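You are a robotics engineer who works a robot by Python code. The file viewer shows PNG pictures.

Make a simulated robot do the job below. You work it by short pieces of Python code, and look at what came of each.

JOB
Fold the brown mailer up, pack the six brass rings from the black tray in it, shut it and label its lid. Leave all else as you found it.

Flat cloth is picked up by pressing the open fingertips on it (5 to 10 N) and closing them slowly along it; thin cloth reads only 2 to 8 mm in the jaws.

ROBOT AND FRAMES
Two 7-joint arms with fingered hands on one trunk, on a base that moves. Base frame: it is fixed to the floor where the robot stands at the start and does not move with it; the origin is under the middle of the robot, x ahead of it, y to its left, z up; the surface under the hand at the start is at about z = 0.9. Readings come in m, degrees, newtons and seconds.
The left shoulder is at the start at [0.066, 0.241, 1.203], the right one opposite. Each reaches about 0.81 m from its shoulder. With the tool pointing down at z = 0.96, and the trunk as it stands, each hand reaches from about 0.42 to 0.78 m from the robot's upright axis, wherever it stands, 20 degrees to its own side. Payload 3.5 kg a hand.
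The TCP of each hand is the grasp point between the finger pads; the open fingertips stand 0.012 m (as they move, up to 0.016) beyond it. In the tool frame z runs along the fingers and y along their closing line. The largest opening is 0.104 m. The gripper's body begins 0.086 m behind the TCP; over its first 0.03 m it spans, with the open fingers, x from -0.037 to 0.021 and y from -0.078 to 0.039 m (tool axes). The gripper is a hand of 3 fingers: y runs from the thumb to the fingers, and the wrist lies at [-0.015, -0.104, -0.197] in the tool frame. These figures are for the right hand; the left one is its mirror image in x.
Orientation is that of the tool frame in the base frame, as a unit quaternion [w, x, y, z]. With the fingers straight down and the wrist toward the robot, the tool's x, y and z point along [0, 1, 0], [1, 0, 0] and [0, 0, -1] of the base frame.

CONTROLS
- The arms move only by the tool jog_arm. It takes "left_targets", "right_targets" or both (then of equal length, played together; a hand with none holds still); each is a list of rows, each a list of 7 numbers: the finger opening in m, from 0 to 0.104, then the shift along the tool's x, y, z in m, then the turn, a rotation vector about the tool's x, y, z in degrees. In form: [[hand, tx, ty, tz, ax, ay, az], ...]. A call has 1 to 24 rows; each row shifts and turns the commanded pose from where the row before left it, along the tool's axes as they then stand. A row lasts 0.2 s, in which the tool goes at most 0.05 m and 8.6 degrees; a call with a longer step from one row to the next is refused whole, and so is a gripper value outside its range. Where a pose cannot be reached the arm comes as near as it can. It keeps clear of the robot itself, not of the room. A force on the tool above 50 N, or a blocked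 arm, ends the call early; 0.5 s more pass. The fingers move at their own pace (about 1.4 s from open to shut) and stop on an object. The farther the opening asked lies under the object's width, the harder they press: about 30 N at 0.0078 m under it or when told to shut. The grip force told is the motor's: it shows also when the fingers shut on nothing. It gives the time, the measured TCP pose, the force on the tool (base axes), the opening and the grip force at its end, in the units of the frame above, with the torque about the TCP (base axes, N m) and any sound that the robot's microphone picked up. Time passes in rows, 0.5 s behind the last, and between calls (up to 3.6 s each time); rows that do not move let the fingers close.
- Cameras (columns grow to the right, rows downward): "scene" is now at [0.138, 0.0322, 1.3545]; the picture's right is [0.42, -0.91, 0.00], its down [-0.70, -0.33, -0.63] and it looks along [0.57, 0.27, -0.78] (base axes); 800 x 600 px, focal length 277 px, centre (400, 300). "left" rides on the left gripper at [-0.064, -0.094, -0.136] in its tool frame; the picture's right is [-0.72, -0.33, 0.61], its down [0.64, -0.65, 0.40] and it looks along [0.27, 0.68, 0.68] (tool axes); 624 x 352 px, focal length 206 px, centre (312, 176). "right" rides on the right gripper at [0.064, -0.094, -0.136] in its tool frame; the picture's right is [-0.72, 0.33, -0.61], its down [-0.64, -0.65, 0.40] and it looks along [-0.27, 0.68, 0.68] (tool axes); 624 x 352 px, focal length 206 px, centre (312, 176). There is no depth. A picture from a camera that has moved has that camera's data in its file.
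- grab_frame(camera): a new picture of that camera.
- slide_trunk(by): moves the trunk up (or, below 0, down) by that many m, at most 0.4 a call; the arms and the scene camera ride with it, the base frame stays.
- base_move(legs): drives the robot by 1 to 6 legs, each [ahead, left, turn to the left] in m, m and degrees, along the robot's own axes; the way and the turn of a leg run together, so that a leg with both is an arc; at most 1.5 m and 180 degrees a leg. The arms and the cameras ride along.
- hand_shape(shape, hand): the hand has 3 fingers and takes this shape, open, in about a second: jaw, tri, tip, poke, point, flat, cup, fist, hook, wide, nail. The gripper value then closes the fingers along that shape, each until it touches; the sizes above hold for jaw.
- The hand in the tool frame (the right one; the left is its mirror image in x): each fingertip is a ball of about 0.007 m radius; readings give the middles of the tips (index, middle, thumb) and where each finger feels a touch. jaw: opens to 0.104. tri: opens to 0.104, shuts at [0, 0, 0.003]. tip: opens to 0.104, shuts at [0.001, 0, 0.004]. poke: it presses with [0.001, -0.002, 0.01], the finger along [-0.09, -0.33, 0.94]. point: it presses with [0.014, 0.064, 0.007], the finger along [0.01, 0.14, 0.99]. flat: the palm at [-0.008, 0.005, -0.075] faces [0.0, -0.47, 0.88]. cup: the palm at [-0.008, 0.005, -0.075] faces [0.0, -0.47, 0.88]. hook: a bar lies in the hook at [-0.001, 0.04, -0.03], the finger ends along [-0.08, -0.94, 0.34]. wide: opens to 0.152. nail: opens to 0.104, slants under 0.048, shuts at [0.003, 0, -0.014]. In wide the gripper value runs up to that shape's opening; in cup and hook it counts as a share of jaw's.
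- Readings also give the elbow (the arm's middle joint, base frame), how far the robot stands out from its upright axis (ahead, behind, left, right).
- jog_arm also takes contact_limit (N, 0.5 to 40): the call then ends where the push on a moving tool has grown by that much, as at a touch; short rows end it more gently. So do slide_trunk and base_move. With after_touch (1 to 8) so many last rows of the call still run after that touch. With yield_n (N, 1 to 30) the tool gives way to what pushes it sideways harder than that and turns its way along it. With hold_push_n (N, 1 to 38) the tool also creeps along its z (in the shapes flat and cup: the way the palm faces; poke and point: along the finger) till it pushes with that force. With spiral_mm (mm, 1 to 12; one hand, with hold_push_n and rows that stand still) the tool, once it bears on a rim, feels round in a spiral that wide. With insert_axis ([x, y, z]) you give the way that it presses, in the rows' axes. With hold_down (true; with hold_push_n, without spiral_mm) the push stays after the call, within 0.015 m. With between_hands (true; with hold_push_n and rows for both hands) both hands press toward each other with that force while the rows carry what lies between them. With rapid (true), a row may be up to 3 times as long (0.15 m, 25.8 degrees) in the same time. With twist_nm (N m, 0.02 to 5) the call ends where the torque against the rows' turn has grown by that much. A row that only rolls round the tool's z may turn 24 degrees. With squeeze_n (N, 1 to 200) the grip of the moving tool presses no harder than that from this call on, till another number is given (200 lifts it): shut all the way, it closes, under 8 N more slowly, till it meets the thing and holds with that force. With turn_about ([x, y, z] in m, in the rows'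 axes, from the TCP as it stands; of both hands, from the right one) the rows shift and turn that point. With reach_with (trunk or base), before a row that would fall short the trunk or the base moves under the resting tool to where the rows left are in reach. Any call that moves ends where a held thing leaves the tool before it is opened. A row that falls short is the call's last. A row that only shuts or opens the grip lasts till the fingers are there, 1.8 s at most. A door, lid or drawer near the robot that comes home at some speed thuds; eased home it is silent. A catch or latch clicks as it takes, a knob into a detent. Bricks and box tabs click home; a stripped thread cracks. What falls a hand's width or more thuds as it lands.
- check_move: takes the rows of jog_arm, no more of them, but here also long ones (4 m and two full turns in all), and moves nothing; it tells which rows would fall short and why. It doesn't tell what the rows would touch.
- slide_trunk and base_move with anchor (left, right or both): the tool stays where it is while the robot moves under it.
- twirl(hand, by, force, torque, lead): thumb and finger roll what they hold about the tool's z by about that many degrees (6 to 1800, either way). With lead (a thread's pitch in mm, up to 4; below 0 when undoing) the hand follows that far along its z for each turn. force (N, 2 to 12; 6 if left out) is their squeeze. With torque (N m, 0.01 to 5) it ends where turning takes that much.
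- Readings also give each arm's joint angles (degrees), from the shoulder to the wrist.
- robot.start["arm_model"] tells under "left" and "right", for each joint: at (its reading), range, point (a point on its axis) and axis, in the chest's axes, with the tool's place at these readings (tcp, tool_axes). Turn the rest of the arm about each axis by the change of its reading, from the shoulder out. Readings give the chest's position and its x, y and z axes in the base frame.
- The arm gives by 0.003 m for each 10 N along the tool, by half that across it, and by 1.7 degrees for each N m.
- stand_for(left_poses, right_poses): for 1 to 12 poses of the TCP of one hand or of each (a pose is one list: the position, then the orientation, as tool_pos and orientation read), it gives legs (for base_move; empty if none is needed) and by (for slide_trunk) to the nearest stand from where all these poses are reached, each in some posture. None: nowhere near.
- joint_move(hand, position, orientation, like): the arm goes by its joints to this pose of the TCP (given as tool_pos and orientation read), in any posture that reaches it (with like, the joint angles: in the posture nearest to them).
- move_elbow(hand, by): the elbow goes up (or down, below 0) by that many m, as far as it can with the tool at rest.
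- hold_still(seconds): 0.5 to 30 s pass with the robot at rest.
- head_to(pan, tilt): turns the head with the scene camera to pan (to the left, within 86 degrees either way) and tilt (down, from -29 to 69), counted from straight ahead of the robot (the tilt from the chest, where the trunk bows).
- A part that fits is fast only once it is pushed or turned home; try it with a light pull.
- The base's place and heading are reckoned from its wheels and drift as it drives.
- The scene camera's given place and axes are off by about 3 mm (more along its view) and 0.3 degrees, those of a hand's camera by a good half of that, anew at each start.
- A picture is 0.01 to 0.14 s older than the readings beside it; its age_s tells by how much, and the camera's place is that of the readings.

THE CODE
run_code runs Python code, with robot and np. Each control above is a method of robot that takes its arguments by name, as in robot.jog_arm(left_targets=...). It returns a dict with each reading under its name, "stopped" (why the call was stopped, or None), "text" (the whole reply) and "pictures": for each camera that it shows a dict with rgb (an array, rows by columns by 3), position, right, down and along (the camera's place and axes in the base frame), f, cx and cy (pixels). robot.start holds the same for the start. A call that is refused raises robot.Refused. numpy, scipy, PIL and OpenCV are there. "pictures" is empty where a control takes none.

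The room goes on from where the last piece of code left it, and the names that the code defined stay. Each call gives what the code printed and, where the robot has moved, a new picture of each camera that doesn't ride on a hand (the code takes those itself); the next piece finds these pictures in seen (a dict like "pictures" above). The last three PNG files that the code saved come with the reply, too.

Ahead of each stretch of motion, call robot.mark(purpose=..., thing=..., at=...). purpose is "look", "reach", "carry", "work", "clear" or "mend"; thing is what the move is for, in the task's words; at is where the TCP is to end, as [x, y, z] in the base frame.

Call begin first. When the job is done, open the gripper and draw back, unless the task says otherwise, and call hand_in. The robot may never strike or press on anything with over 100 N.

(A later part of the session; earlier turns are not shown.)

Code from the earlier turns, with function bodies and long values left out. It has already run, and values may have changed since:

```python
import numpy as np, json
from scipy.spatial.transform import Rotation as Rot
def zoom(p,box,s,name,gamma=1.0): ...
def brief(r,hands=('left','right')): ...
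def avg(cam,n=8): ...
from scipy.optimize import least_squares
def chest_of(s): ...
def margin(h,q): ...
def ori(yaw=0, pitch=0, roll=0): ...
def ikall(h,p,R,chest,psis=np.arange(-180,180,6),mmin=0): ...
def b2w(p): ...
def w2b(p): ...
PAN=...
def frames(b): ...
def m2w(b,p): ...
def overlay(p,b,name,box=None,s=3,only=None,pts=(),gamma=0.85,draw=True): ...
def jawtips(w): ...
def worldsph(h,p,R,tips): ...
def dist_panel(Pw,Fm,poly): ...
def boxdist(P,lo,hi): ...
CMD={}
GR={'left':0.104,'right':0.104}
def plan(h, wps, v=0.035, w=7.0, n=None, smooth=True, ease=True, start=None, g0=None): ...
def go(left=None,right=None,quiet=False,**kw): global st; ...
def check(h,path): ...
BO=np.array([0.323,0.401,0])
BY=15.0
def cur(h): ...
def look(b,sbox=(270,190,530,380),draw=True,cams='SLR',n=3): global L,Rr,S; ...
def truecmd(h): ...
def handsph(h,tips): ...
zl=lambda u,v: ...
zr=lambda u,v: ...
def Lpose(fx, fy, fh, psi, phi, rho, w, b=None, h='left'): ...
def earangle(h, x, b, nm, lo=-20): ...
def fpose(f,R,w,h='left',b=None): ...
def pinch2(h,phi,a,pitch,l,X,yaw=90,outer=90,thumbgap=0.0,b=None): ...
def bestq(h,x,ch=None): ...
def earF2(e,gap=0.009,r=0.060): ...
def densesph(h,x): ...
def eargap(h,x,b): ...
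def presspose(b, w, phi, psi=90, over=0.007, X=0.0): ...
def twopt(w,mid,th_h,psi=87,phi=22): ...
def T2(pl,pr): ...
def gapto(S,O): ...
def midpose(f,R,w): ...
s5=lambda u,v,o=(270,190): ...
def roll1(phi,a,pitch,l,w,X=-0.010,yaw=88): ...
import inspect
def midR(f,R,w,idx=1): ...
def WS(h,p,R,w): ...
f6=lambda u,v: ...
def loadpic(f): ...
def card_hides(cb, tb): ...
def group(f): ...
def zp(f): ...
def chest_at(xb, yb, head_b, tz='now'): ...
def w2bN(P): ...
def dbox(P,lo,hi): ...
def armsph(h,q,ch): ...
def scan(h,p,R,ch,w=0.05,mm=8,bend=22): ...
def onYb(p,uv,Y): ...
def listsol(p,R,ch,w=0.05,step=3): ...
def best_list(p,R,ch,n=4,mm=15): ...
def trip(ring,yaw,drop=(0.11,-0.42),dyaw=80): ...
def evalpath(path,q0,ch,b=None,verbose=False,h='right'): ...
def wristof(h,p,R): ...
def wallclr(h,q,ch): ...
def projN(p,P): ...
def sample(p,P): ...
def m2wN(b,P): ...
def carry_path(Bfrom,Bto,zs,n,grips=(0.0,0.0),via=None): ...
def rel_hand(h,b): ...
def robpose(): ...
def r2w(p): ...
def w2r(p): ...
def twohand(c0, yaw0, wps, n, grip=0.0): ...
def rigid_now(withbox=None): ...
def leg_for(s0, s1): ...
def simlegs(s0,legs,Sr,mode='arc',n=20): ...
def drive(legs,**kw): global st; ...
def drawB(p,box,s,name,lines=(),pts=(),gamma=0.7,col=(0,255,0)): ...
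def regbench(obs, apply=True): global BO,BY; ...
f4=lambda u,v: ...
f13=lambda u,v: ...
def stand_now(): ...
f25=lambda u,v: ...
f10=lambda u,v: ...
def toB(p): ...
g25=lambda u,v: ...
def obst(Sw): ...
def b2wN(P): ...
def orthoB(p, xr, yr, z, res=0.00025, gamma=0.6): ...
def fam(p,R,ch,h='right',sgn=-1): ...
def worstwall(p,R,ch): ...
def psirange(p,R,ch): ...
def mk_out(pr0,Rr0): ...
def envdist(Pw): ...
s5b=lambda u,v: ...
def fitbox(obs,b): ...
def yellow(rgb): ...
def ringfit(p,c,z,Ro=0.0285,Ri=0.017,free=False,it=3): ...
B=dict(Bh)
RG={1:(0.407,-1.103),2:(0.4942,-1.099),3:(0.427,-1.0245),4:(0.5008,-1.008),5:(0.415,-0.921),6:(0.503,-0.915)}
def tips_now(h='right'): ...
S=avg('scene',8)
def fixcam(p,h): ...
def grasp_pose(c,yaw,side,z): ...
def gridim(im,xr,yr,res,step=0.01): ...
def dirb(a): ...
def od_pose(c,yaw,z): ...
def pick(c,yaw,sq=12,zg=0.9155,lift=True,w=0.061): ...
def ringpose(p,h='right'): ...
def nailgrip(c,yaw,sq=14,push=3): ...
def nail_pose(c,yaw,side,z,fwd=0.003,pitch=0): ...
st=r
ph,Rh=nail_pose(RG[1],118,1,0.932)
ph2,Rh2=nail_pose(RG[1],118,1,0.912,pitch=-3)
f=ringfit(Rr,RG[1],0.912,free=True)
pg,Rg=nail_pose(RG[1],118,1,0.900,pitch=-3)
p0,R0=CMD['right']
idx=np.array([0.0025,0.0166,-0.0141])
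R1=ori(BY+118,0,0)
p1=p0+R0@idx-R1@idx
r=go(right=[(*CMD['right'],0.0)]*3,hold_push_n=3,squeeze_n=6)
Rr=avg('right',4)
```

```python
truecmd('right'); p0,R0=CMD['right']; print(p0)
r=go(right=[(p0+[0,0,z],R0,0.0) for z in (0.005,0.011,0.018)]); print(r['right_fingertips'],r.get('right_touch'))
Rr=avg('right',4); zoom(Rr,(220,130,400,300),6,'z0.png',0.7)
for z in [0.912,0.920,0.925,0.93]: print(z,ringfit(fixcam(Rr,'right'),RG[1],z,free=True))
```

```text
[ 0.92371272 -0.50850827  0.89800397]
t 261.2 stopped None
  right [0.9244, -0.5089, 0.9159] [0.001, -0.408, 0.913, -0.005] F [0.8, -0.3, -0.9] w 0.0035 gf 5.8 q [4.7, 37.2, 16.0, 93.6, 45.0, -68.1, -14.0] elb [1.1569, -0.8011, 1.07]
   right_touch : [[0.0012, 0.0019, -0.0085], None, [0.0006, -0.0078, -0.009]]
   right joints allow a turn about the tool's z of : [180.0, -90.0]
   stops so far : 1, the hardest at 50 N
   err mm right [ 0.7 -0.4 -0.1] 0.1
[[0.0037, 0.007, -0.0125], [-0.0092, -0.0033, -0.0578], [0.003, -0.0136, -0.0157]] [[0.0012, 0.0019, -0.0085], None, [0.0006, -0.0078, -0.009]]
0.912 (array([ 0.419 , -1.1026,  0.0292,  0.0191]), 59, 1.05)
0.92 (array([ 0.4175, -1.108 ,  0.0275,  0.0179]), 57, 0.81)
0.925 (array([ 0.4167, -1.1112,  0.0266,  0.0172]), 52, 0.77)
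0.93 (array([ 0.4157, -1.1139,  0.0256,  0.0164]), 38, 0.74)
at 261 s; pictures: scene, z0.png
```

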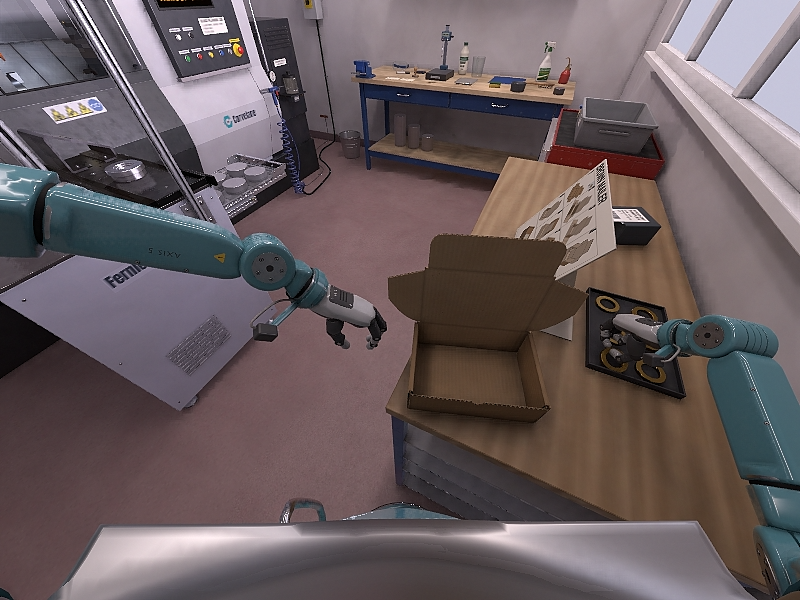

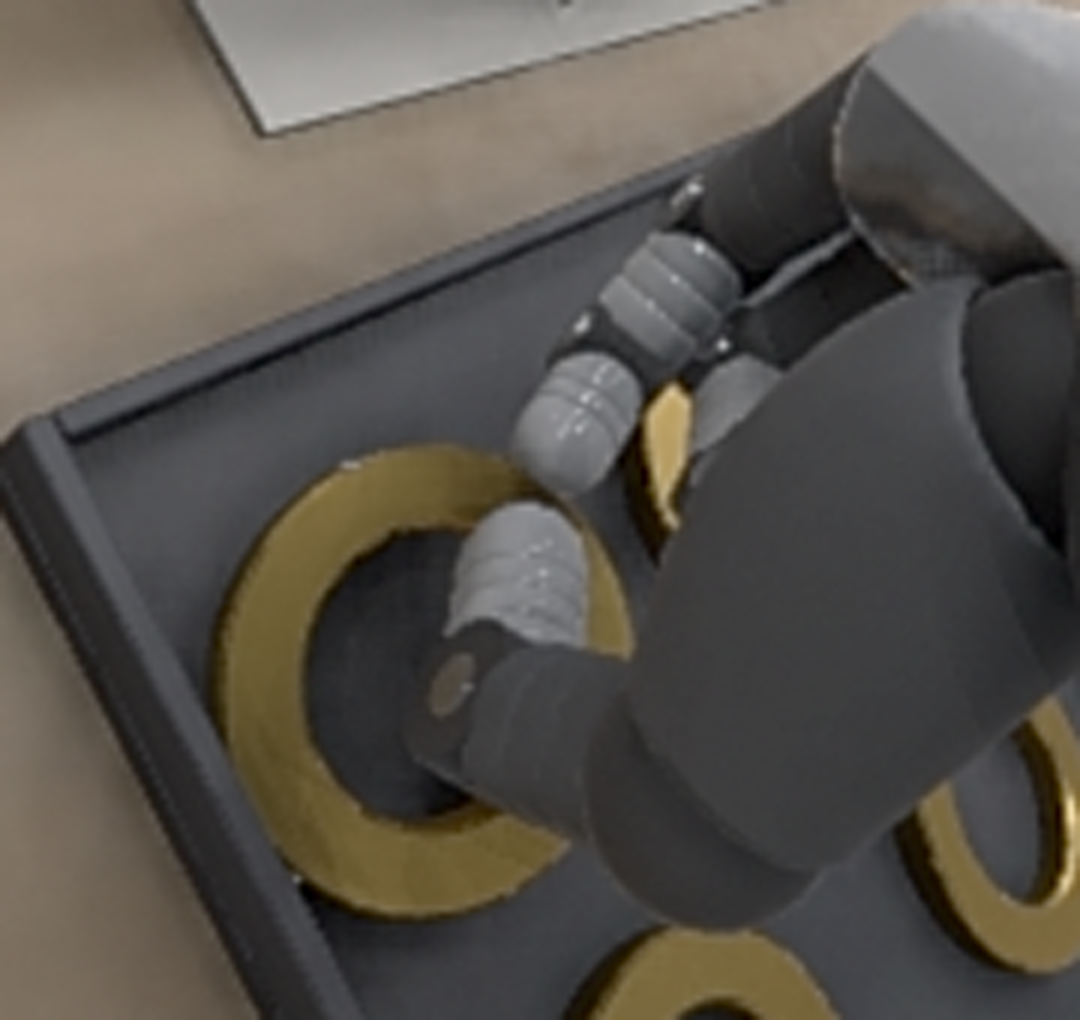

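```python
def ringfit3(p,c0,n0=(0,0,1),Ro=0.0278,Ri=0.0181):
    # ring top face in the tool frame of the right hand: centre c, normal n
    pm,Rm=cur('right'); x=np.r_[c0,0.,0.]; n0=np.array(n0,float)
    th=np.radians(np.arange(0,360,4)); rr=np.arange(0.008,0.040,0.0002)
    e1=np.cross(n0,[0,1,0.3]); e1/=np.linalg.norm(e1); e2=np.cross(n0,e1); A0=np.stack([e1,e2,n0],1)
    fr=lambda x:A0@Rot.from_rotvec([x[3],x[4],0]).as_matrix()
    for it in range(4):
        A_=fr(x); U=np.cos(th)[:,None]*A_[:,0]+np.sin(th)[:,None]*A_[:,1]
        P_=(x[:3]+U[:,None,:]*rr[None,:,None])@Rm.T+pm; Yv_=yellow(sample(p,P_)); ob=[]
        for i in range(len(th)):
            y=Yv_[i]; k=np.argmax(np.convolve(y,np.ones(25)/25,'same')); top=np.median(y[max(0,k-12):k+12])
            if top<15: continue
            a=e=k
            while a>0 and y[a]>top/2: a-=1
            while e<len(rr)-1 and y[e]>top/2: e+=1
            if a==0 or e==len(rr)-1 or not 0.008<rr[e]-rr[a]<0.0125: continue
            ob+=[(P_[i,e],Ro),(P_[i,a],Ri)]
        if len(ob)<20: return None
        cam=(p['position']-pm)@Rm; D=np.array([(o[0]-pm)@Rm-cam for o in ob]); rad=np.array([o[1] for o in ob])
        def f(x):
            n=fr(x)[:,2]; t=((x[:3]-cam)@n)/(D@n); return np.linalg.norm(cam+D*t[:,None]-x[:3],axis=1)-rad
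        s=least_squares(f,x,loss='soft_l1',f_scale=0.0004,x_scale=[.001]*3+[.05]*2); x=s.x
    n=fr(x)[:,2]
    return dict(c=np.round(x[:3],4),droop=round(np.degrees(np.arctan2(n[1],n[2])),1),roll=round(np.degrees(np.arcsin(n[0])),1),n=len(ob),rms=round(float(np.std(s.fun))*1000,2))
nd=lambda a:(0,np.sin(np.radians(a)),np.cos(np.radians(a)))
print(ringfit3(Rr,(0.002,-0.026,-0.004),nd(17)))
p0,R0=CMD['right']
r=go(right=[(p0,R0,0.0)]*2+[(p0+[0,0,z],R0,0.0) for z in (0.005,0.011)],squeeze_n=14); print(r['right_fingertips'],r.get('right_touch'))
Rr=avg('right',4); zoom(Rr,(220,130,400,300),6,'z0.png',0.7)
for a in (10,25): print(ringfit3(Rr,(0.002,-0.026,-0.012+0.023*np.sin(np.radians(a))),nd(a)))
```

```text
{'c': array([ 0.0013, -0.0243, -0.0026]), 'droop': np.float64(14.3), 'roll': np.float64(-3.1), 'n': 112, 'rms': 0.35}
t 262.4 stopped None
  right [0.9236, -0.5102, 0.9274] [0.0, -0.409, 0.913, -0.004] F [-0.6, -0.4, -1.3] w 0.0017 gf 14.4 q [4.7, 38.0, 16.4, 95.5, 45.3, -69.8, -12.8] elb [1.156, -0.7999, 1.0722]
   right_touch : [[0.0035, 0.0011, -0.0071], None, [0.0032, -0.0082, -0.008]]
   right joints allow a turn about the tool's z of : [180.0, -100.0]
   stops so far : 1, the hardest at 50 N
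   err mm right [-0.1 -1.7  0.4] 0.2
[[0.005, 0.006, -0.0136], [-0.0093, -0.0014, -0.0591], [0.0024, -0.0121, -0.0147]] [[0.0035, 0.0011, -0.0071], None, [0.0032, -0.0082, -0.008]]
{'c': array([-0.0001, -0.0256, -0.0028]), 'droop': np.float64(14.7), 'roll': np.float64(-0.7), 'n': 112, 'rms': 0.52}
{'c': array([-0.0001, -0.0256, -0.0028]), 'droop': np.float64(14.8), 'roll': np.float64(-0.7), 'n': 112, 'rms': 0.51}
at 262 s; pictures: scene, z0.png
```

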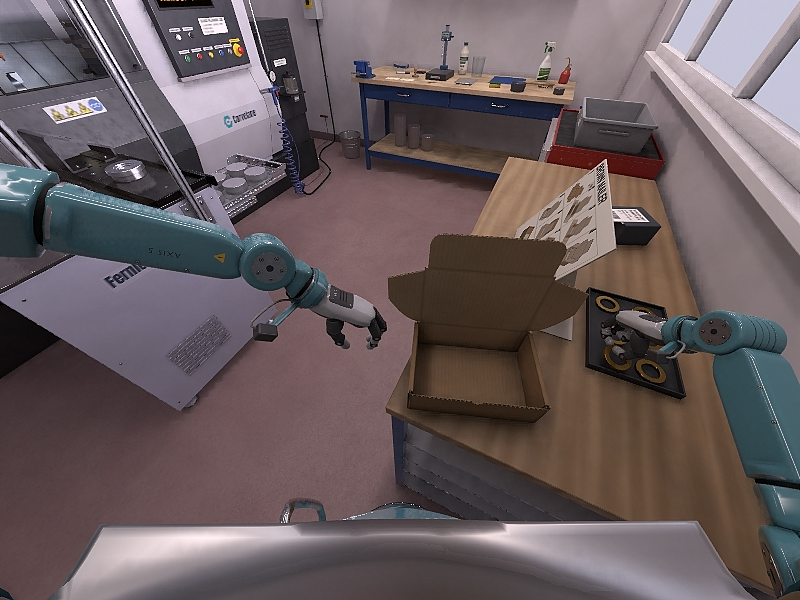

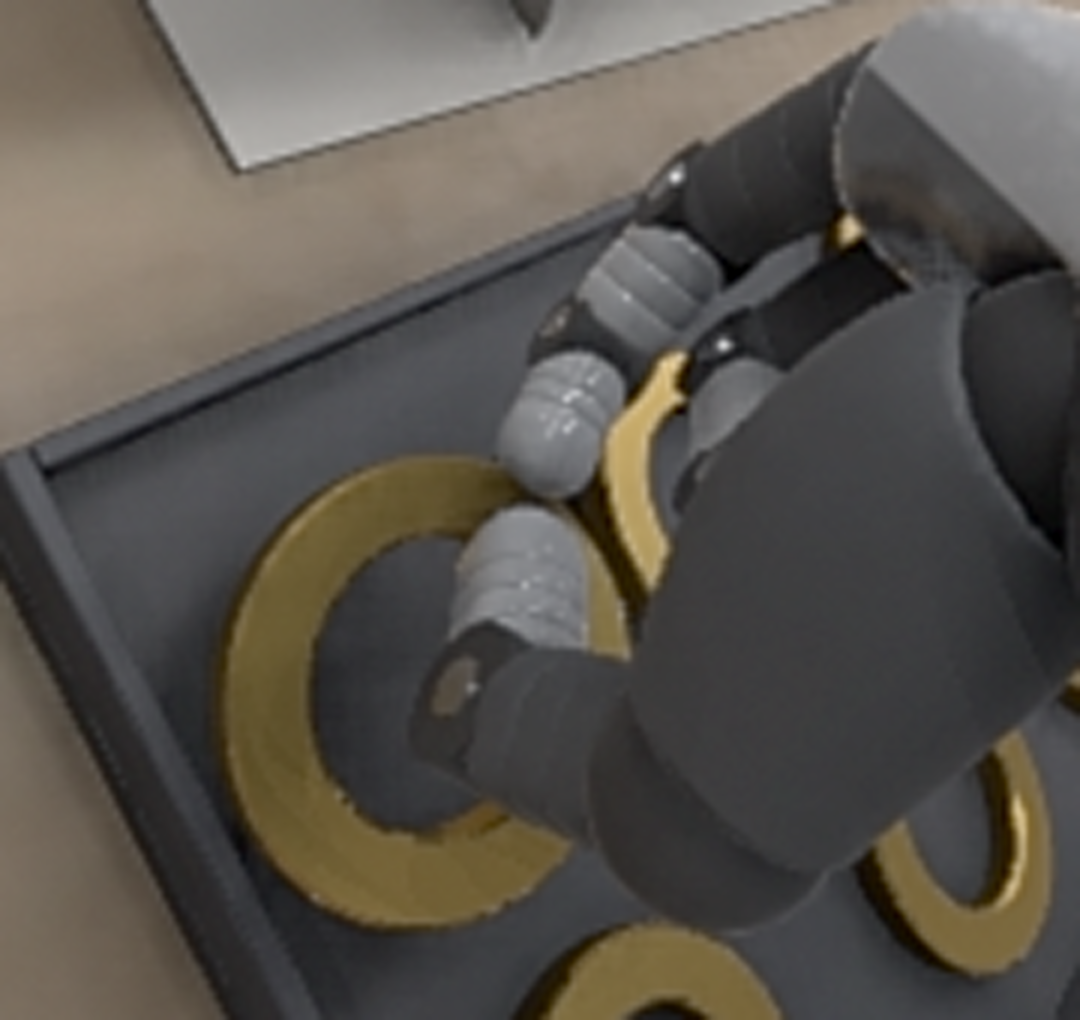

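```python
def nailsph(p,R,side=0):
    t_=worldsph('right',np.zeros(3),np.eye(3),jawtips(0.02)); Sx=t_[0][32:]
    ex=[[0.003,0.012,-0.014,0.008],[0.004,0.028,-0.018,0.009],[0.006,0.042,-0.032,0.0105],[0.007,0.04,-0.05,0.011],[0.008,0.032,-0.068,0.011],[-0.013,0.035,-0.05,0.012],[-0.013,0.015,-0.04,0.011],
        [0.002,-0.015,-0.015,0.009],[0.001,-0.03,-0.018,0.0095],[0.0,-0.044,-0.021,0.0105],[0.001,-0.047,-0.04,0.013],[0.003,-0.042,-0.06,0.019],[0.004,-0.032,-0.075,0.02]]
    if side:
        for a in np.radians(np.arange(0,360,30)):
            y=-side*(0.024+0.023*np.cos(a)); ex.append([0.002+0.023*np.sin(a),y,-0.008+abs(y)*0.27,0.0055])
    Sx=np.vstack([Sx,ex]); return np.c_[Sx[:,:3]@R.T+p,Sx[:,3]]
def panelclr(Sx,b,skip=('base',)):
    F=frames(b); out={}
    for n in PAN:
        if n in skip or n[0]=='e': continue
        out[n]=float(boxd(Sx,F,n))
    return out
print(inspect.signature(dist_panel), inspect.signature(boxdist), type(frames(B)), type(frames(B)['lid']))
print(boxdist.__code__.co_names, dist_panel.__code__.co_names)
Sx=nailsph(*CMD['right'],1)
try: print({k:round(float(np.min(v)),3) for k,v in boxdist(Sx,B).items()})
except Exception as e: print('E',e)
```

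```text
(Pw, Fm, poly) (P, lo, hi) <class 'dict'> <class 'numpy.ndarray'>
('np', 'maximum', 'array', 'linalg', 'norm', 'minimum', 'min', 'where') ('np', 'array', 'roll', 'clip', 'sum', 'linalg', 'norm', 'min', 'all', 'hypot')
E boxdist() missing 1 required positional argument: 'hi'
at 262 s; pictures: none, as the robot has not moved
```

```python
import inspect
print(B); print(BO,BY); print(st['text'][:1500])
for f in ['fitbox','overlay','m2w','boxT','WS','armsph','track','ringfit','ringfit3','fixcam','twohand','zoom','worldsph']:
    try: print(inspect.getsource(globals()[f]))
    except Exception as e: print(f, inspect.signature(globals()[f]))
print({k:(v[0],np.round(v[2],4).tolist()) for k,v in PAN.items()})
look(B,sbox=(150,100,650,500))
```

```text
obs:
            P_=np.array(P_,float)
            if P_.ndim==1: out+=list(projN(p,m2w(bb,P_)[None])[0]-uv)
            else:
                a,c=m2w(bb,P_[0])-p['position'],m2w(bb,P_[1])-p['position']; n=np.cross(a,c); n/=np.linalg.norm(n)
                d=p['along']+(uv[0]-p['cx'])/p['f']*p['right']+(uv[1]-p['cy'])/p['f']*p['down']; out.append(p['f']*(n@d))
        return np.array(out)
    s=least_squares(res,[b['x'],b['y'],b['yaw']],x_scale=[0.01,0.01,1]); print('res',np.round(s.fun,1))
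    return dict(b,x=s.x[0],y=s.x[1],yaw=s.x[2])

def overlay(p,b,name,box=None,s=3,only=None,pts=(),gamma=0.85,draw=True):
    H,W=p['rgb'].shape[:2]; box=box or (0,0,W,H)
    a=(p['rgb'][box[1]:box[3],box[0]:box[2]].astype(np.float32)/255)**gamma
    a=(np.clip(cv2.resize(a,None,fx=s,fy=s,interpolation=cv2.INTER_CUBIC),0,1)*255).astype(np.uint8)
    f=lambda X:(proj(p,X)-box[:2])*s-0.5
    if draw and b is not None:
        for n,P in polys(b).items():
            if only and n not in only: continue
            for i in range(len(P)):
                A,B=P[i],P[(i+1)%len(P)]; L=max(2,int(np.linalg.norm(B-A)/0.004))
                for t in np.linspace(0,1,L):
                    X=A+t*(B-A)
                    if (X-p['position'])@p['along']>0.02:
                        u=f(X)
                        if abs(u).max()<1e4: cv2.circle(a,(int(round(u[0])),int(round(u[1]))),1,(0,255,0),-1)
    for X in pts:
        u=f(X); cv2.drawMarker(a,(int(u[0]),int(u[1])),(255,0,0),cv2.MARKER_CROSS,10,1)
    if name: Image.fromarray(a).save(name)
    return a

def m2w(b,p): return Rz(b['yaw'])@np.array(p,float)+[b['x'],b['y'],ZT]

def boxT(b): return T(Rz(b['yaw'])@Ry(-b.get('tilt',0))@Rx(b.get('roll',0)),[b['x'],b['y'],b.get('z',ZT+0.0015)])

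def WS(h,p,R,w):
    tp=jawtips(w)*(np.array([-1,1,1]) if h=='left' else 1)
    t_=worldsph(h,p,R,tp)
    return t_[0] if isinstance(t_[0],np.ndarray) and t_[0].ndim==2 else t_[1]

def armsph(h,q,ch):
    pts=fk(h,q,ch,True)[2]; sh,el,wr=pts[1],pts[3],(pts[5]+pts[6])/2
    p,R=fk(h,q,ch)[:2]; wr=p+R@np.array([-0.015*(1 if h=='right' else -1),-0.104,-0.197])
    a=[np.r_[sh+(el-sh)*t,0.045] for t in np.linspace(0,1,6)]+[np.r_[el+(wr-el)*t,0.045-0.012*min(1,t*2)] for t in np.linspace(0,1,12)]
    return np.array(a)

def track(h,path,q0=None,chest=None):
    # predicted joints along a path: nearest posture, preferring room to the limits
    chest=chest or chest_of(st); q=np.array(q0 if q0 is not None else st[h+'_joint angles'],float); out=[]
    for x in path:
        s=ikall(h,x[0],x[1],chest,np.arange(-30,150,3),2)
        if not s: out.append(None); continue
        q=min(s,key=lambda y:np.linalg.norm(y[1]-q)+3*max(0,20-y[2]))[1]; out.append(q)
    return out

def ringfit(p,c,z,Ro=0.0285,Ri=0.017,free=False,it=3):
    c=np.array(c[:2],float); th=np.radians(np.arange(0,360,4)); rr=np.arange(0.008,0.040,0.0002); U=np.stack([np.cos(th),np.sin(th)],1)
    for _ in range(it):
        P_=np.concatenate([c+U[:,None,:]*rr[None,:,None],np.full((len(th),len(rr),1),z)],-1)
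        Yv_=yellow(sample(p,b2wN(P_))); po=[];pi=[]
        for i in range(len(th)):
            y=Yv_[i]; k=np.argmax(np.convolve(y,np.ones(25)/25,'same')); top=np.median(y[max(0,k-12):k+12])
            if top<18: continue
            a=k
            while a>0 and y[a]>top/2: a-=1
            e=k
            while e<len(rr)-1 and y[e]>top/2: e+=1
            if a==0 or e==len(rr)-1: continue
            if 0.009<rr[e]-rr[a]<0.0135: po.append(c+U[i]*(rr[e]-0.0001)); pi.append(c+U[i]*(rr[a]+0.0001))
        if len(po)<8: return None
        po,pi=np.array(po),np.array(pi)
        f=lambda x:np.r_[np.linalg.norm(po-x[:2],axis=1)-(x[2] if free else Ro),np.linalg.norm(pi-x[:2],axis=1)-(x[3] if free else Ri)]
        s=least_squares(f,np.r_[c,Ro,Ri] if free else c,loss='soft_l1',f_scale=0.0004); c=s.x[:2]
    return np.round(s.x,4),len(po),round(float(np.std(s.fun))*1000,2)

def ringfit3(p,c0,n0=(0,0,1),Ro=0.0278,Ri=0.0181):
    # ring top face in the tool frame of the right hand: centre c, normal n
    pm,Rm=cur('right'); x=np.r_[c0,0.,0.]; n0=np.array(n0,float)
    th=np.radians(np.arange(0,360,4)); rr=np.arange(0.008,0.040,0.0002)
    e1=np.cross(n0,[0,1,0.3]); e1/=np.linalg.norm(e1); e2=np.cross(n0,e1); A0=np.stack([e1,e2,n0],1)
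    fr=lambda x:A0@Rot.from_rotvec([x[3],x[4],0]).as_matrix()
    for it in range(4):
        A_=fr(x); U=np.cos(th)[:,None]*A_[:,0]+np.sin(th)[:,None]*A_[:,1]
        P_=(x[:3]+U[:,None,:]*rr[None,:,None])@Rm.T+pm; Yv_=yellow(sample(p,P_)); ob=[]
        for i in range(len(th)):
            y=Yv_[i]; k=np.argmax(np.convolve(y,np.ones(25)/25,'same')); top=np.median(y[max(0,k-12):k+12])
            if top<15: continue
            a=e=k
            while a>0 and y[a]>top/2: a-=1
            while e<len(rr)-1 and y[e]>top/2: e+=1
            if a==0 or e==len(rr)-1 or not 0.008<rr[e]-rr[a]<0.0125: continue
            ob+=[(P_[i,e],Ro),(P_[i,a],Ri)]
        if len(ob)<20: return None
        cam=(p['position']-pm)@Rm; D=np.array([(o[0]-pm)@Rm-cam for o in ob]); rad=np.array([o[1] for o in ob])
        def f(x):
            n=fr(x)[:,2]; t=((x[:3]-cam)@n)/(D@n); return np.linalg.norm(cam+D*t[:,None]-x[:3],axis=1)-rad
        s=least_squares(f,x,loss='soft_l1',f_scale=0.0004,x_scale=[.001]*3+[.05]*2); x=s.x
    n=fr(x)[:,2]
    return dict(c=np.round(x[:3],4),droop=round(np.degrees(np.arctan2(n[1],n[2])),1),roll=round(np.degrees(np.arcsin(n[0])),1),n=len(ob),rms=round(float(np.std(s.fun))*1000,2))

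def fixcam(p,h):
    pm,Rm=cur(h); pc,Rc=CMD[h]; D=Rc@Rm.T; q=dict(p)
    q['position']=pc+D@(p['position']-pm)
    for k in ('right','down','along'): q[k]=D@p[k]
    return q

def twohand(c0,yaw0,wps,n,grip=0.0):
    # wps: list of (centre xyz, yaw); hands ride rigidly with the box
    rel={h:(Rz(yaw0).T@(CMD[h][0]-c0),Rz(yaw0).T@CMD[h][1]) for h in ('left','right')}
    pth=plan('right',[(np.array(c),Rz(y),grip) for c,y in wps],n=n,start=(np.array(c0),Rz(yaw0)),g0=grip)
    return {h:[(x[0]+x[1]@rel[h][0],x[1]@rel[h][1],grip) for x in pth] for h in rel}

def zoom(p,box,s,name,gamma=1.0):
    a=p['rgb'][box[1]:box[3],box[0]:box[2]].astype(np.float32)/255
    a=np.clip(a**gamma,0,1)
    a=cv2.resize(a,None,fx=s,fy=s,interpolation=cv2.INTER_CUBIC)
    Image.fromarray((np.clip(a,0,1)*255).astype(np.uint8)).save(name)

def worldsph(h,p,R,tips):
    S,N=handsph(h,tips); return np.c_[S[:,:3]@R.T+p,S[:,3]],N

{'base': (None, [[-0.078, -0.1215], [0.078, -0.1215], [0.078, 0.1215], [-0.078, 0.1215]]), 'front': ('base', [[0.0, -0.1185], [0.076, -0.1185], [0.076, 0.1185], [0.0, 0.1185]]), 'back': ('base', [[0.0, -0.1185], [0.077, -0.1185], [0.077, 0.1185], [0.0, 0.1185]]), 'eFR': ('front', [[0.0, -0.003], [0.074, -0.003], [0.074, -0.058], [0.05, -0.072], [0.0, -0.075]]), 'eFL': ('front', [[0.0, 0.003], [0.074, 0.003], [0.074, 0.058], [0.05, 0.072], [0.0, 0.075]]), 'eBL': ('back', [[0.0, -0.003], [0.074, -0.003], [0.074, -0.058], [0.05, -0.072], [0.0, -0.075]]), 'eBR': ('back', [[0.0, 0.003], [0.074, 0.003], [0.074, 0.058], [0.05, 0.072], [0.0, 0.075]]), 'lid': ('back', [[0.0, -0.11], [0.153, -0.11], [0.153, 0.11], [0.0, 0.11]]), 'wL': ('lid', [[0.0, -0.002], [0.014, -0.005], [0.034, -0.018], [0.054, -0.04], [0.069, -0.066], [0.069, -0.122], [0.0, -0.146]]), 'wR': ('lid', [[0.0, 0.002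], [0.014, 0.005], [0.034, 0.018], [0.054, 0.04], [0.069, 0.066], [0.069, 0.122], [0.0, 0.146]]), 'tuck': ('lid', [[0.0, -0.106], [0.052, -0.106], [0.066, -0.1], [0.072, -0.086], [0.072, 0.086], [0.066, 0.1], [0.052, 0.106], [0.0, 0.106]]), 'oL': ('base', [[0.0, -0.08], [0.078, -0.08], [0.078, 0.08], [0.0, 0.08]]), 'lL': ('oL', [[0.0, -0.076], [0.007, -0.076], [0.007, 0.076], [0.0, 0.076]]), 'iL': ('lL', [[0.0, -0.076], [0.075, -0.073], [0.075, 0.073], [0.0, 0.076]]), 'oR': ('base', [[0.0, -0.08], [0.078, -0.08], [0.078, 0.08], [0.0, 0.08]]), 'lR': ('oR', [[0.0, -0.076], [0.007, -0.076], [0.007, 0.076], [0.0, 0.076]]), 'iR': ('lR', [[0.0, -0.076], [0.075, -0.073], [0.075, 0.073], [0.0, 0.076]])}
at 262 s; pictures: o1.png, o2.png
```

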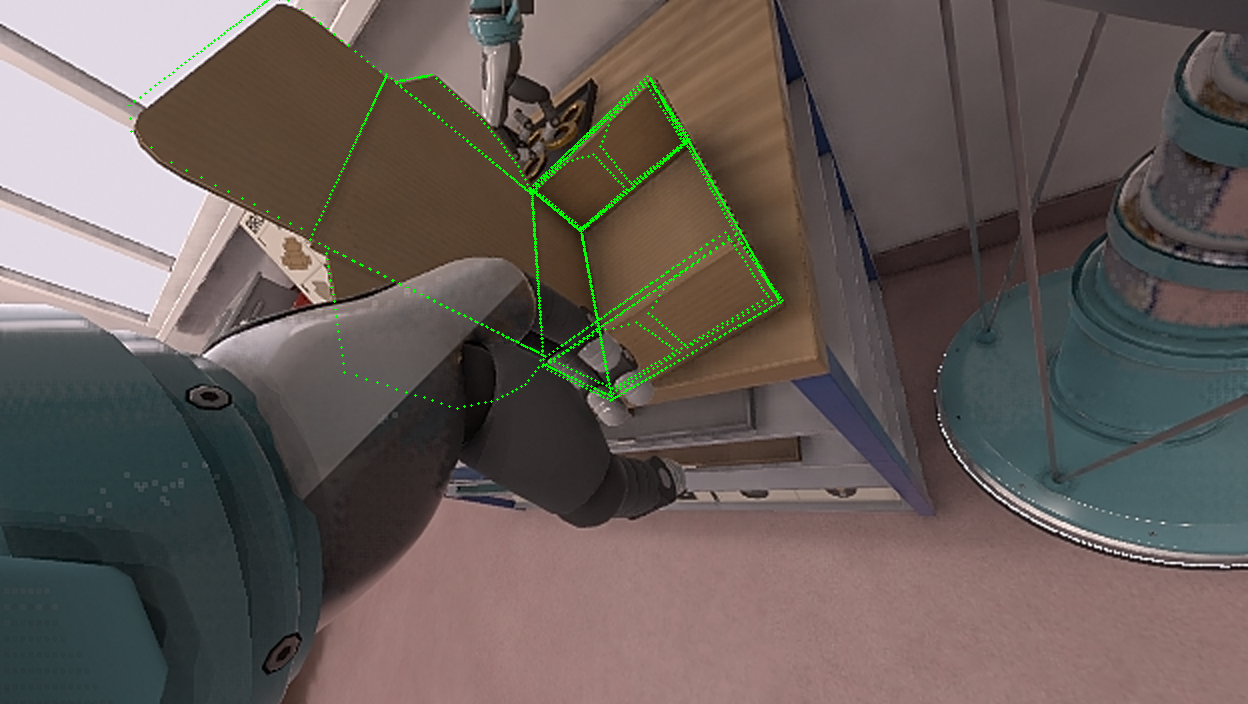

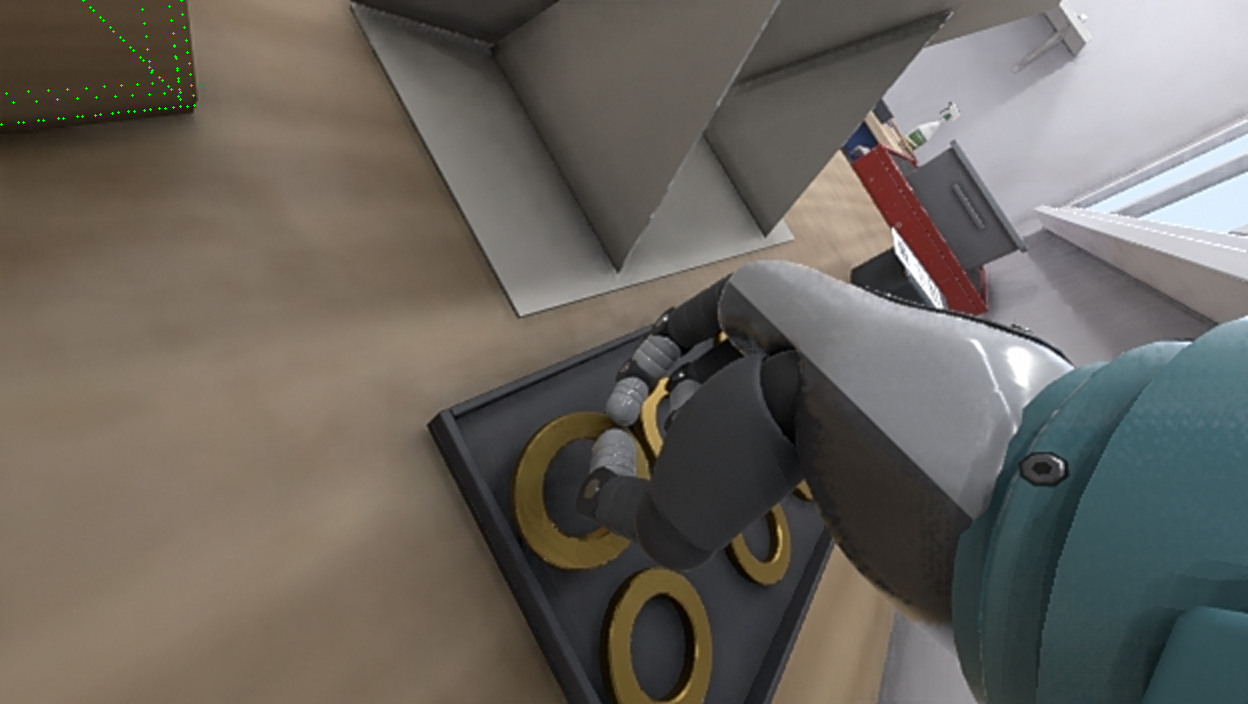

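```python
print(B); print(BO,BY); brief(st)
overlay(S,B,'o0.png',(200,120,620,450),3)
def panelclr(Sw,b):
    F=frames(b); o={}
    for n in PAN:
        d=dist_panel(Sw[:,:3],F[n],PAN[n][2])-Sw[:,3]; o[n]=(round(float(d.min()),4),int(d.argmin()))
    k=sorted(o,key=lambda n:o[n][0])[:3]
    return [(n,)+o[n] for n in k]
byaw=B['yaw']-BY; print(byaw)
ch=chest_of(st)
def dropose(Xm,Ym,rel,side,z):
    c=w2b(m2w(B,[Xm,Ym,0])); yaw=byaw+rel
    xy=c[:2]+side*0.0250*dirb(yaw)
    return b2w([xy[0],xy[1],z]),ori(BY+yaw,0,0)
for Ym in (0.065,0.06,0,-0.06):
  for rel in (0,10,20,30):
    p,R=dropose(-0.022,Ym,rel,1,0.903)
    s=ikall('right',p,R,ch,np.arange(-30,150,3),2)
    bq=max(s,key=lambda y:y[2]) if s else None
    print(Ym,rel,panelclr(nailsph(p,R,1),B),None if bq is None else (np.round(bq[1]).astype(int).tolist(),round(bq[2])))
```

```text
{'x': np.float64(0.7377235875519375), 'y': np.float64(-0.7822459077772987), 'yaw': 128.82986457255342, 'front': 88, 'back': np.float64(88.73863308442792), 'lid': np.float64(-0.004904459712734705), 'eBR': 90, 'eFR': 90, 'oR': 90, 'lR': 90, 'iR': 90, 'eFL': 90, 'eBL': 90, 'oL': 90, 'lL': 90, 'iL': 90}
[0.16135119 0.36338225 0.        ] 20.529864572553425
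t 262.4 stopped None
  left [0.5676, -0.9369, 1.0187] [-0.002, 0.332, 0.943, -0.003] F [0.4, -0.5, -0.8] w 0.0278 gf 0.0 q [111.6, 34.1, -130.7, 110.7, -63.0, 22.8, 147.4] elb [0.4221, -1.231, 1.3688]
  right [0.9236, -0.5102, 0.9274] [0.0, -0.409, 0.913, -0.004] F [-0.6, -0.4, -1.3] w 0.0017 gf 14.4 q [4.7, 38.0, 16.4, 95.5, 45.3, -69.8, -12.8] elb [1.156, -0.7999, 1.0722]
   right_touch : [[0.0035, 0.0011, -0.0071], None, [0.0032, -0.0082, -0.008]]
   right joints allow a turn about the tool's z of : [180.0, -100.0]
   stops so far : 1, the hardest at 50 N
108.3
0.065 0 [('base', -0.0066, 35), ('iL', 0.0178, 36), ('front', 0.0209, 31)] ([67, 28, -104, 116, 20, -87, 106], 28)
0.065 10 [('base', -0.0066, 35), ('iL', 0.018, 36), ('lL', 0.0189, 6)] ([6, 5, -33, 117, -13, -84, 29], 27)
0.065 20 [('base', -0.0066, 35), ('iL', 0.0085, 23), ('lL', 0.011, 6)] ([4, 4, -28, 118, -6, -81, 15], 26)
0.065 30 [('base', -0.0066, 35), ('iL', -0.0013, 23), ('eBL', 0.0027, 23)] ([4, 4, -26, 117, 1, -79, 4], 27)
0.06 0 [('base', -0.0066, 35), ('front', 0.0209, 31), ('back', 0.022, 22)] ([6, 5, -35, 117, -18, -88, 39], 27)
0.06 10 [('base', -0.0066, 35), ('front', 0.0207, 31), ('iL', 0.023, 36)] ([4, 4, -30, 118, -13, -83, 26], 26)
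0.06 20 [('base', -0.0066, 35), ('iL', 0.0135, 23), ('lL', 0.016, 6)] ([3, 4, -27, 118, -6, -80, 14], 26)
0.06 30 [('base', -0.0066, 35), ('iL', 0.0037, 23), ('eBL', 0.0077, 23)] ([4, 4, -25, 118, 2, -79, 3], 26)
0 0 [('base', -0.0066, 35), ('front', 0.0209, 31), ('back', 0.022, 22)] ([-4, -1, -17, 123, -17, -82, 20], 21)
0 10 [('base', -0.0066, 35), ('front', 0.0207, 31), ('back', 0.0241, 22)] ([-4, -1, -14, 123, -9, -80, 8], 21)
0 20 [('base', -0.0066, 35), ('front', 0.0209, 31), ('back', 0.0271, 25)] ([-4, -2, -11, 123, -1, -79, -4], 21)
0 30 [('base', -0.0066, 35), ('front', 0.0217, 31), ('back', 0.0295, 25)] ([-2, 0, -10, 122, 8, -80, -12], 22)
-0.06 0 [('base', -0.0066, 35), ('front', 0.0209, 31), ('back', 0.022, 22)] ([-7, -4, -3, 127, -10, -79, 6], 17)
-0.06 10 [('base', -0.0066, 35), ('front', 0.0207, 31), ('back', 0.0241, 22)] ([-7, -5, 0, 127, -1, -79, -6], 17)
-0.06 20 [('base', -0.0066, 35), ('front', 0.0209, 31), ('lR', 0.0252, 5)] ([-6, -3, 2, 126, 7, -81, -15], 18)
-0.06 30 [('base', -0.0066, 35), ('front', 0.0217, 31), ('lR', 0.024, 5)] ([-4, -3, 4, 125, 15, -83, -26], 19)
at 262 s; pictures: o0.png
```

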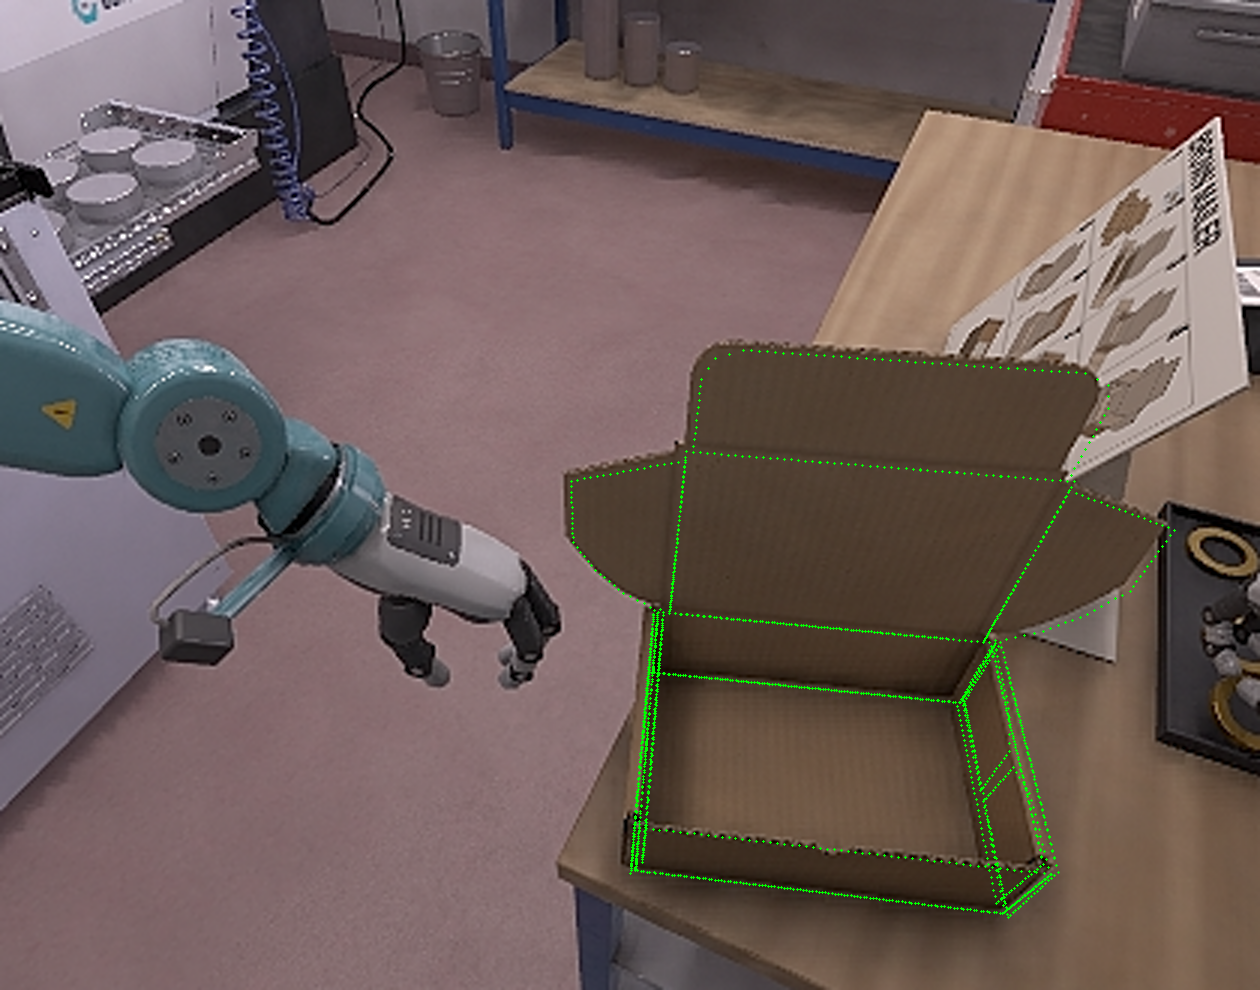

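```python
print(truecmd('right'),GR, np.round(w2b(CMD['right'][0]),4))
pd,Rd=dropose(-0.022,0.062,10,1,0.917)
print(np.round(w2b(pd),3))
def up(p,z): return np.r_[p[:2],z]
wps=[(b2w([0.398,-1.11,0.962]),ori(BY+120),0),(b2w([0.34,-1.19,1.003]),ori(BY+132),0),(b2w([0.25,-1.232,1.008]),ori(BY+134),0),(up(pd,0.995)+b2w([0.03,0.0,0])-b2w([0,0,0]),ori(BY+byaw+14),0),(up(pd,0.955),Rd,0),(pd,Rd,0)]
path=plan('right',wps,v=0.028,w=6)
print(len(path))
w_,mm,qq=evalpath(path,st['right_joint angles'],ch,None,False)
print(w_,mm)
for x,q in zip(path,qq):
    Sw=np.vstack([nailsph(x[0],x[1],1),armsph('right',q,ch)])
    o=obst(Sw); k=min(o,key=o.get)
    print(np.round(w2b(x[0]),3),np.round(q).astype(int).tolist(),int(margin('right',q)),k,round(o[k],3),panelclr(Sw,B)[:2])
check('right',path)
```

```text
[ 0.00054148  0.00117905 -0.00054858] {'left': 0.03, 'right': 0.0} [ 0.4084 -1.0845  0.9269]
[ 0.074 -1.293  0.917]
19
(0.073, 'sill') 5
[ 0.405 -1.092  0.94 ] [3, 39, 17, 99, 47, -71, -11] 43 sill 0.073 [('wR', 0.1108, 7), ('oR', 0.1539, 19)]
[ 0.398 -1.109  0.961] [1, 40, 19, 105, 47, -75, -9] 38 wall 0.082 [('wR', 0.0951, 6), ('oR', 0.1516, 36)]
[ 0.388 -1.129  0.976] [-1, 39, 21, 111, 49, -78, -9] 33 wall 0.078 [('wR', 0.0766, 6), ('oR', 0.1372, 36)]
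[ 0.374 -1.151  0.989] [-3, 39, 22, 117, 50, -81, -8] 27 wall 0.076 [('wR', 0.0529, 23), ('oR', 0.1177, 22)]
[ 0.356 -1.172  0.998] [-4, 38, 22, 122, 51, -83, -7] 21 wall 0.076 [('wR', 0.0313, 23), ('lid', 0.098, 23)]
[ 0.339 -1.191  1.003] [-5, 38, 21, 127, 51, -85, -6] 17 wall 0.077 [('wR', 0.0221, 22), ('lid', 0.0775, 22)]
[ 0.317 -1.205  1.005] [-5, 37, 17, 130, 49, -86, -3] 13 wall 0.081 [('wR', 0.0228, 25), ('oR', 0.057, 37)]
[ 0.291 -1.216  1.007] [-3, 37, 12, 133, 46, -87, 2] 10 wall 0.087 [('wR', 0.0234, 25), ('oR', 0.0349, 36)]
[ 0.264 -1.226  1.008] [1, 34, 6, 135, 41, -90, 5] 9 card 0.102 [('oR', 0.0215, 35), ('lR', 0.0215, 35)]
[ 0.238 -1.238  1.008] [4, 31, 1, 137, 35, -92, 8] 7 card 0.113 [('oR', 0.0172, 33), ('lR', 0.0172, 33)]
[ 0.211 -1.251  1.007] [6, 28, -6, 138, 28, -95, 13] 5 card 0.129 [('lR', 0.02, 44), ('iR', 0.02, 44)]
[ 0.183 -1.264  1.006] [9, 24, -13, 139, 21, -98, 17] 4 card 0.148 [('front', 0.0325, 34), ('lid', 0.035, 25)]
[ 0.157 -1.277  1.003] [11, 20, -20, 139, 13, -101, 21] 5 card 0.167 [('front', 0.0283, 34), ('lid', 0.0384, 25)]
[ 0.131 -1.287  1.   ] [12, 16, -26, 137, 6, -102, 24] 7 card 0.184 [('front', 0.0249, 33), ('lid', 0.0399, 22)]
[ 0.109 -1.293  0.996] [13, 12, -30, 134, 0, -103, 25] 9 card 0.197 [('front', 0.0236, 33), ('lid', 0.0378, 22)]
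[ 0.089 -1.294  0.984] [13, 8, -32, 130, -5, -101, 27] 14 card 0.203 [('front', 0.0254, 33), ('lid', 0.0314, 22)]
[ 0.074 -1.293  0.957] [11, 6, -34, 125, -10, -95, 28] 19 card 0.202 [('iL', 0.0212, 36), ('lL', 0.0245, 22)]
[ 0.074 -1.293  0.93 ] [9, 7, -34, 121, -10, -90, 30] 22 card 0.195 [('base', 0.0173, 33), ('iL', 0.021, 36)]
[ 0.074 -1.293  0.917] [8, 7, -34, 120, -11, -87, 30] 24 card 0.192 [('base', 0.0041, 33), ('iL', 0.021, 36)]
check right every row is in reach
right fingertips at the last pose, as now bent (base frame): [[0.676, -0.821, 0.929], [0.692, -0.816, 0.975], [0.693, -0.831, 0.931]]
at 262 s; pictures: scene
```

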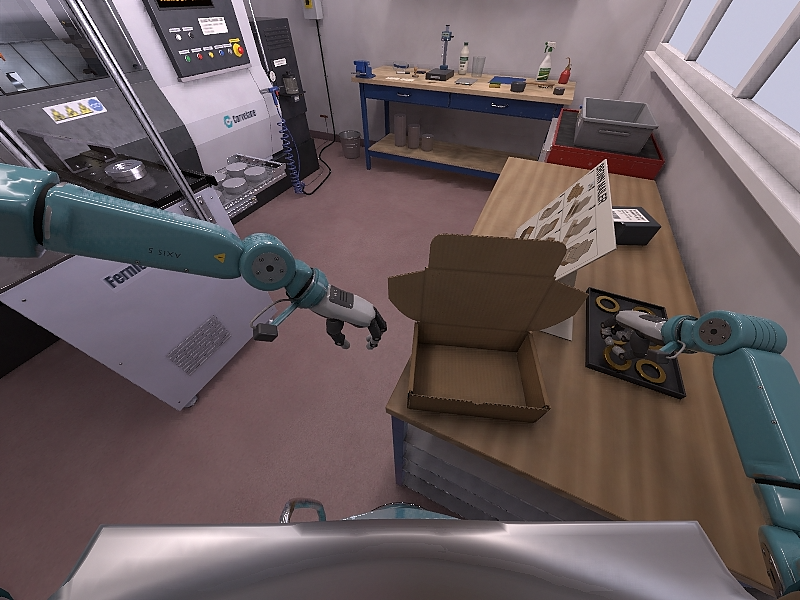

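```python
print(st['trunk travel left (down, up)'])
robot.mark(purpose='carry',thing='brass ring 1',at=[float(v) for v in np.round(pd,3)])
r=go(right=path[:7],quiet=True)
e=w2b(np.array(st['right_elbow'])); print(r['stopped'],np.round(e,3),st['right_joint angles'],st['right_gripper_width'],st.get('right_touch'))
if not r['stopped'] and e[0]<0.59 and st.get('right_touch'):
    r=go(right=path[7:])
print(np.round(w2b(np.array(st['right_elbow'])),3))
look(B,cams='R')
```

```text
[-0.4, 0.354]
None [ 0.54  -1.474  1.07 ] [-4.9, 37.8, 17.3, 130.1, 49.1, -85.1, -2.6] 0.0018 [[0.0043, 0.0009, -0.0069], None, [0.0034, -0.0091, -0.0079]]
t 267.2 stopped None
  right [0.682, -0.8217, 0.9165] [-0.001, -0.416, 0.909, 0.001] F [-0.4, -0.9, -0.5] w 0.0009 gf 13.7 q [11.8, 12.7, -39.1, 119.2, -7.2, -87.7, 37.3] elb [1.033, -0.8807, 1.0128]
   right_touch : [[0.0064, 0.0009, -0.0071], None, [0.0045, -0.0088, -0.0067]]
   right joints allow a turn about the tool's z of : [40.0, -230.0]
   stops so far : 1, the hardest at 50 N
   err mm right [-2.4  0.1 -0.5] 0.4
[ 0.38  -1.471  1.013]
at 267 s; pictures: scene, o2.png
```

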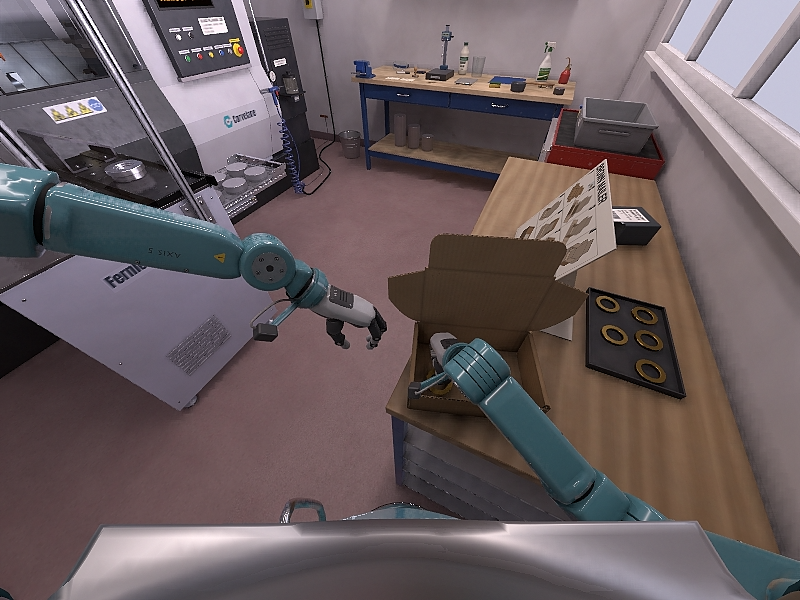

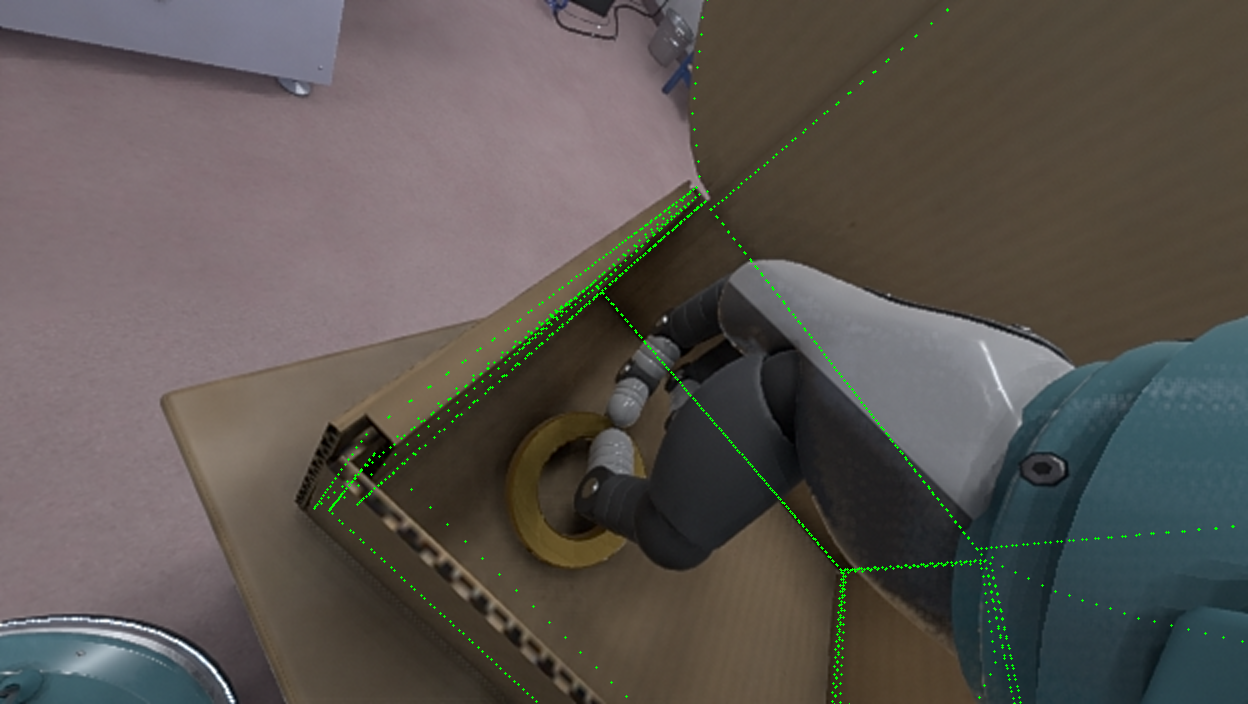

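```python
p0,R0=CMD['right']
robot.mark(purpose='carry',thing='brass ring 1',at=[float(v) for v in np.round(up(p0,0.904),3)])
r=go(right=[(up(p0,z),R0,0) for z in (0.912,0.908,0.9045)],contact_limit=3)
truecmd('right')
p0,R0=CMD['right']; print(np.round(w2b(p0),4))
robot.mark(purpose='clear',thing='brass ring 1',at=[float(v) for v in np.round(p0,3)])
r=go(right=[(p0,R0,0.02)])
look(B,cams='R',draw=False)
```

```text
t 268.3 stopped None
  right [0.6831, -0.8213, 0.9037] [0.001, -0.413, 0.911, 0.002] F [0.1, -0.1, 0.0] w 0.001 gf 13.7 q [10.9, 12.9, -39.4, 117.2, -8.2, -85.2, 38.1] elb [1.0375, -0.884, 1.0123]
   right_touch : [[0.0017, 0.0017, -0.007], None, [0.0002, -0.0082, -0.0076]]
   right joints allow a turn about the tool's z of : [40.0, -230.0]
   stops so far : 1, the hardest at 50 N
   err mm right [-1.3  0.5 -0.8] 0.3
[ 0.0741 -1.2927  0.9037]
t 269.6 stopped None
  right [0.683, -0.8212, 0.9042] [0.0, -0.413, 0.911, 0.003] F [0.8, -0.3, 0.4] w 0.0202 gf 0.1 q [10.9, 12.9, -39.4, 117.3, -8.1, -85.2, 38.0] elb [1.0375, -0.884, 1.0123]
   left_mean force : [0.14, 0.1, -0.07]
   right_mean force : [0.02, -0.1, -0.31]
   right joints allow a turn about the tool's z of : [40.0, -230.0]
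   stops so far : 1, the hardest at 50 N
   err mm right [-1.1  0.   0.5] 0.2
at 270 s; pictures: scene, o2.png
```

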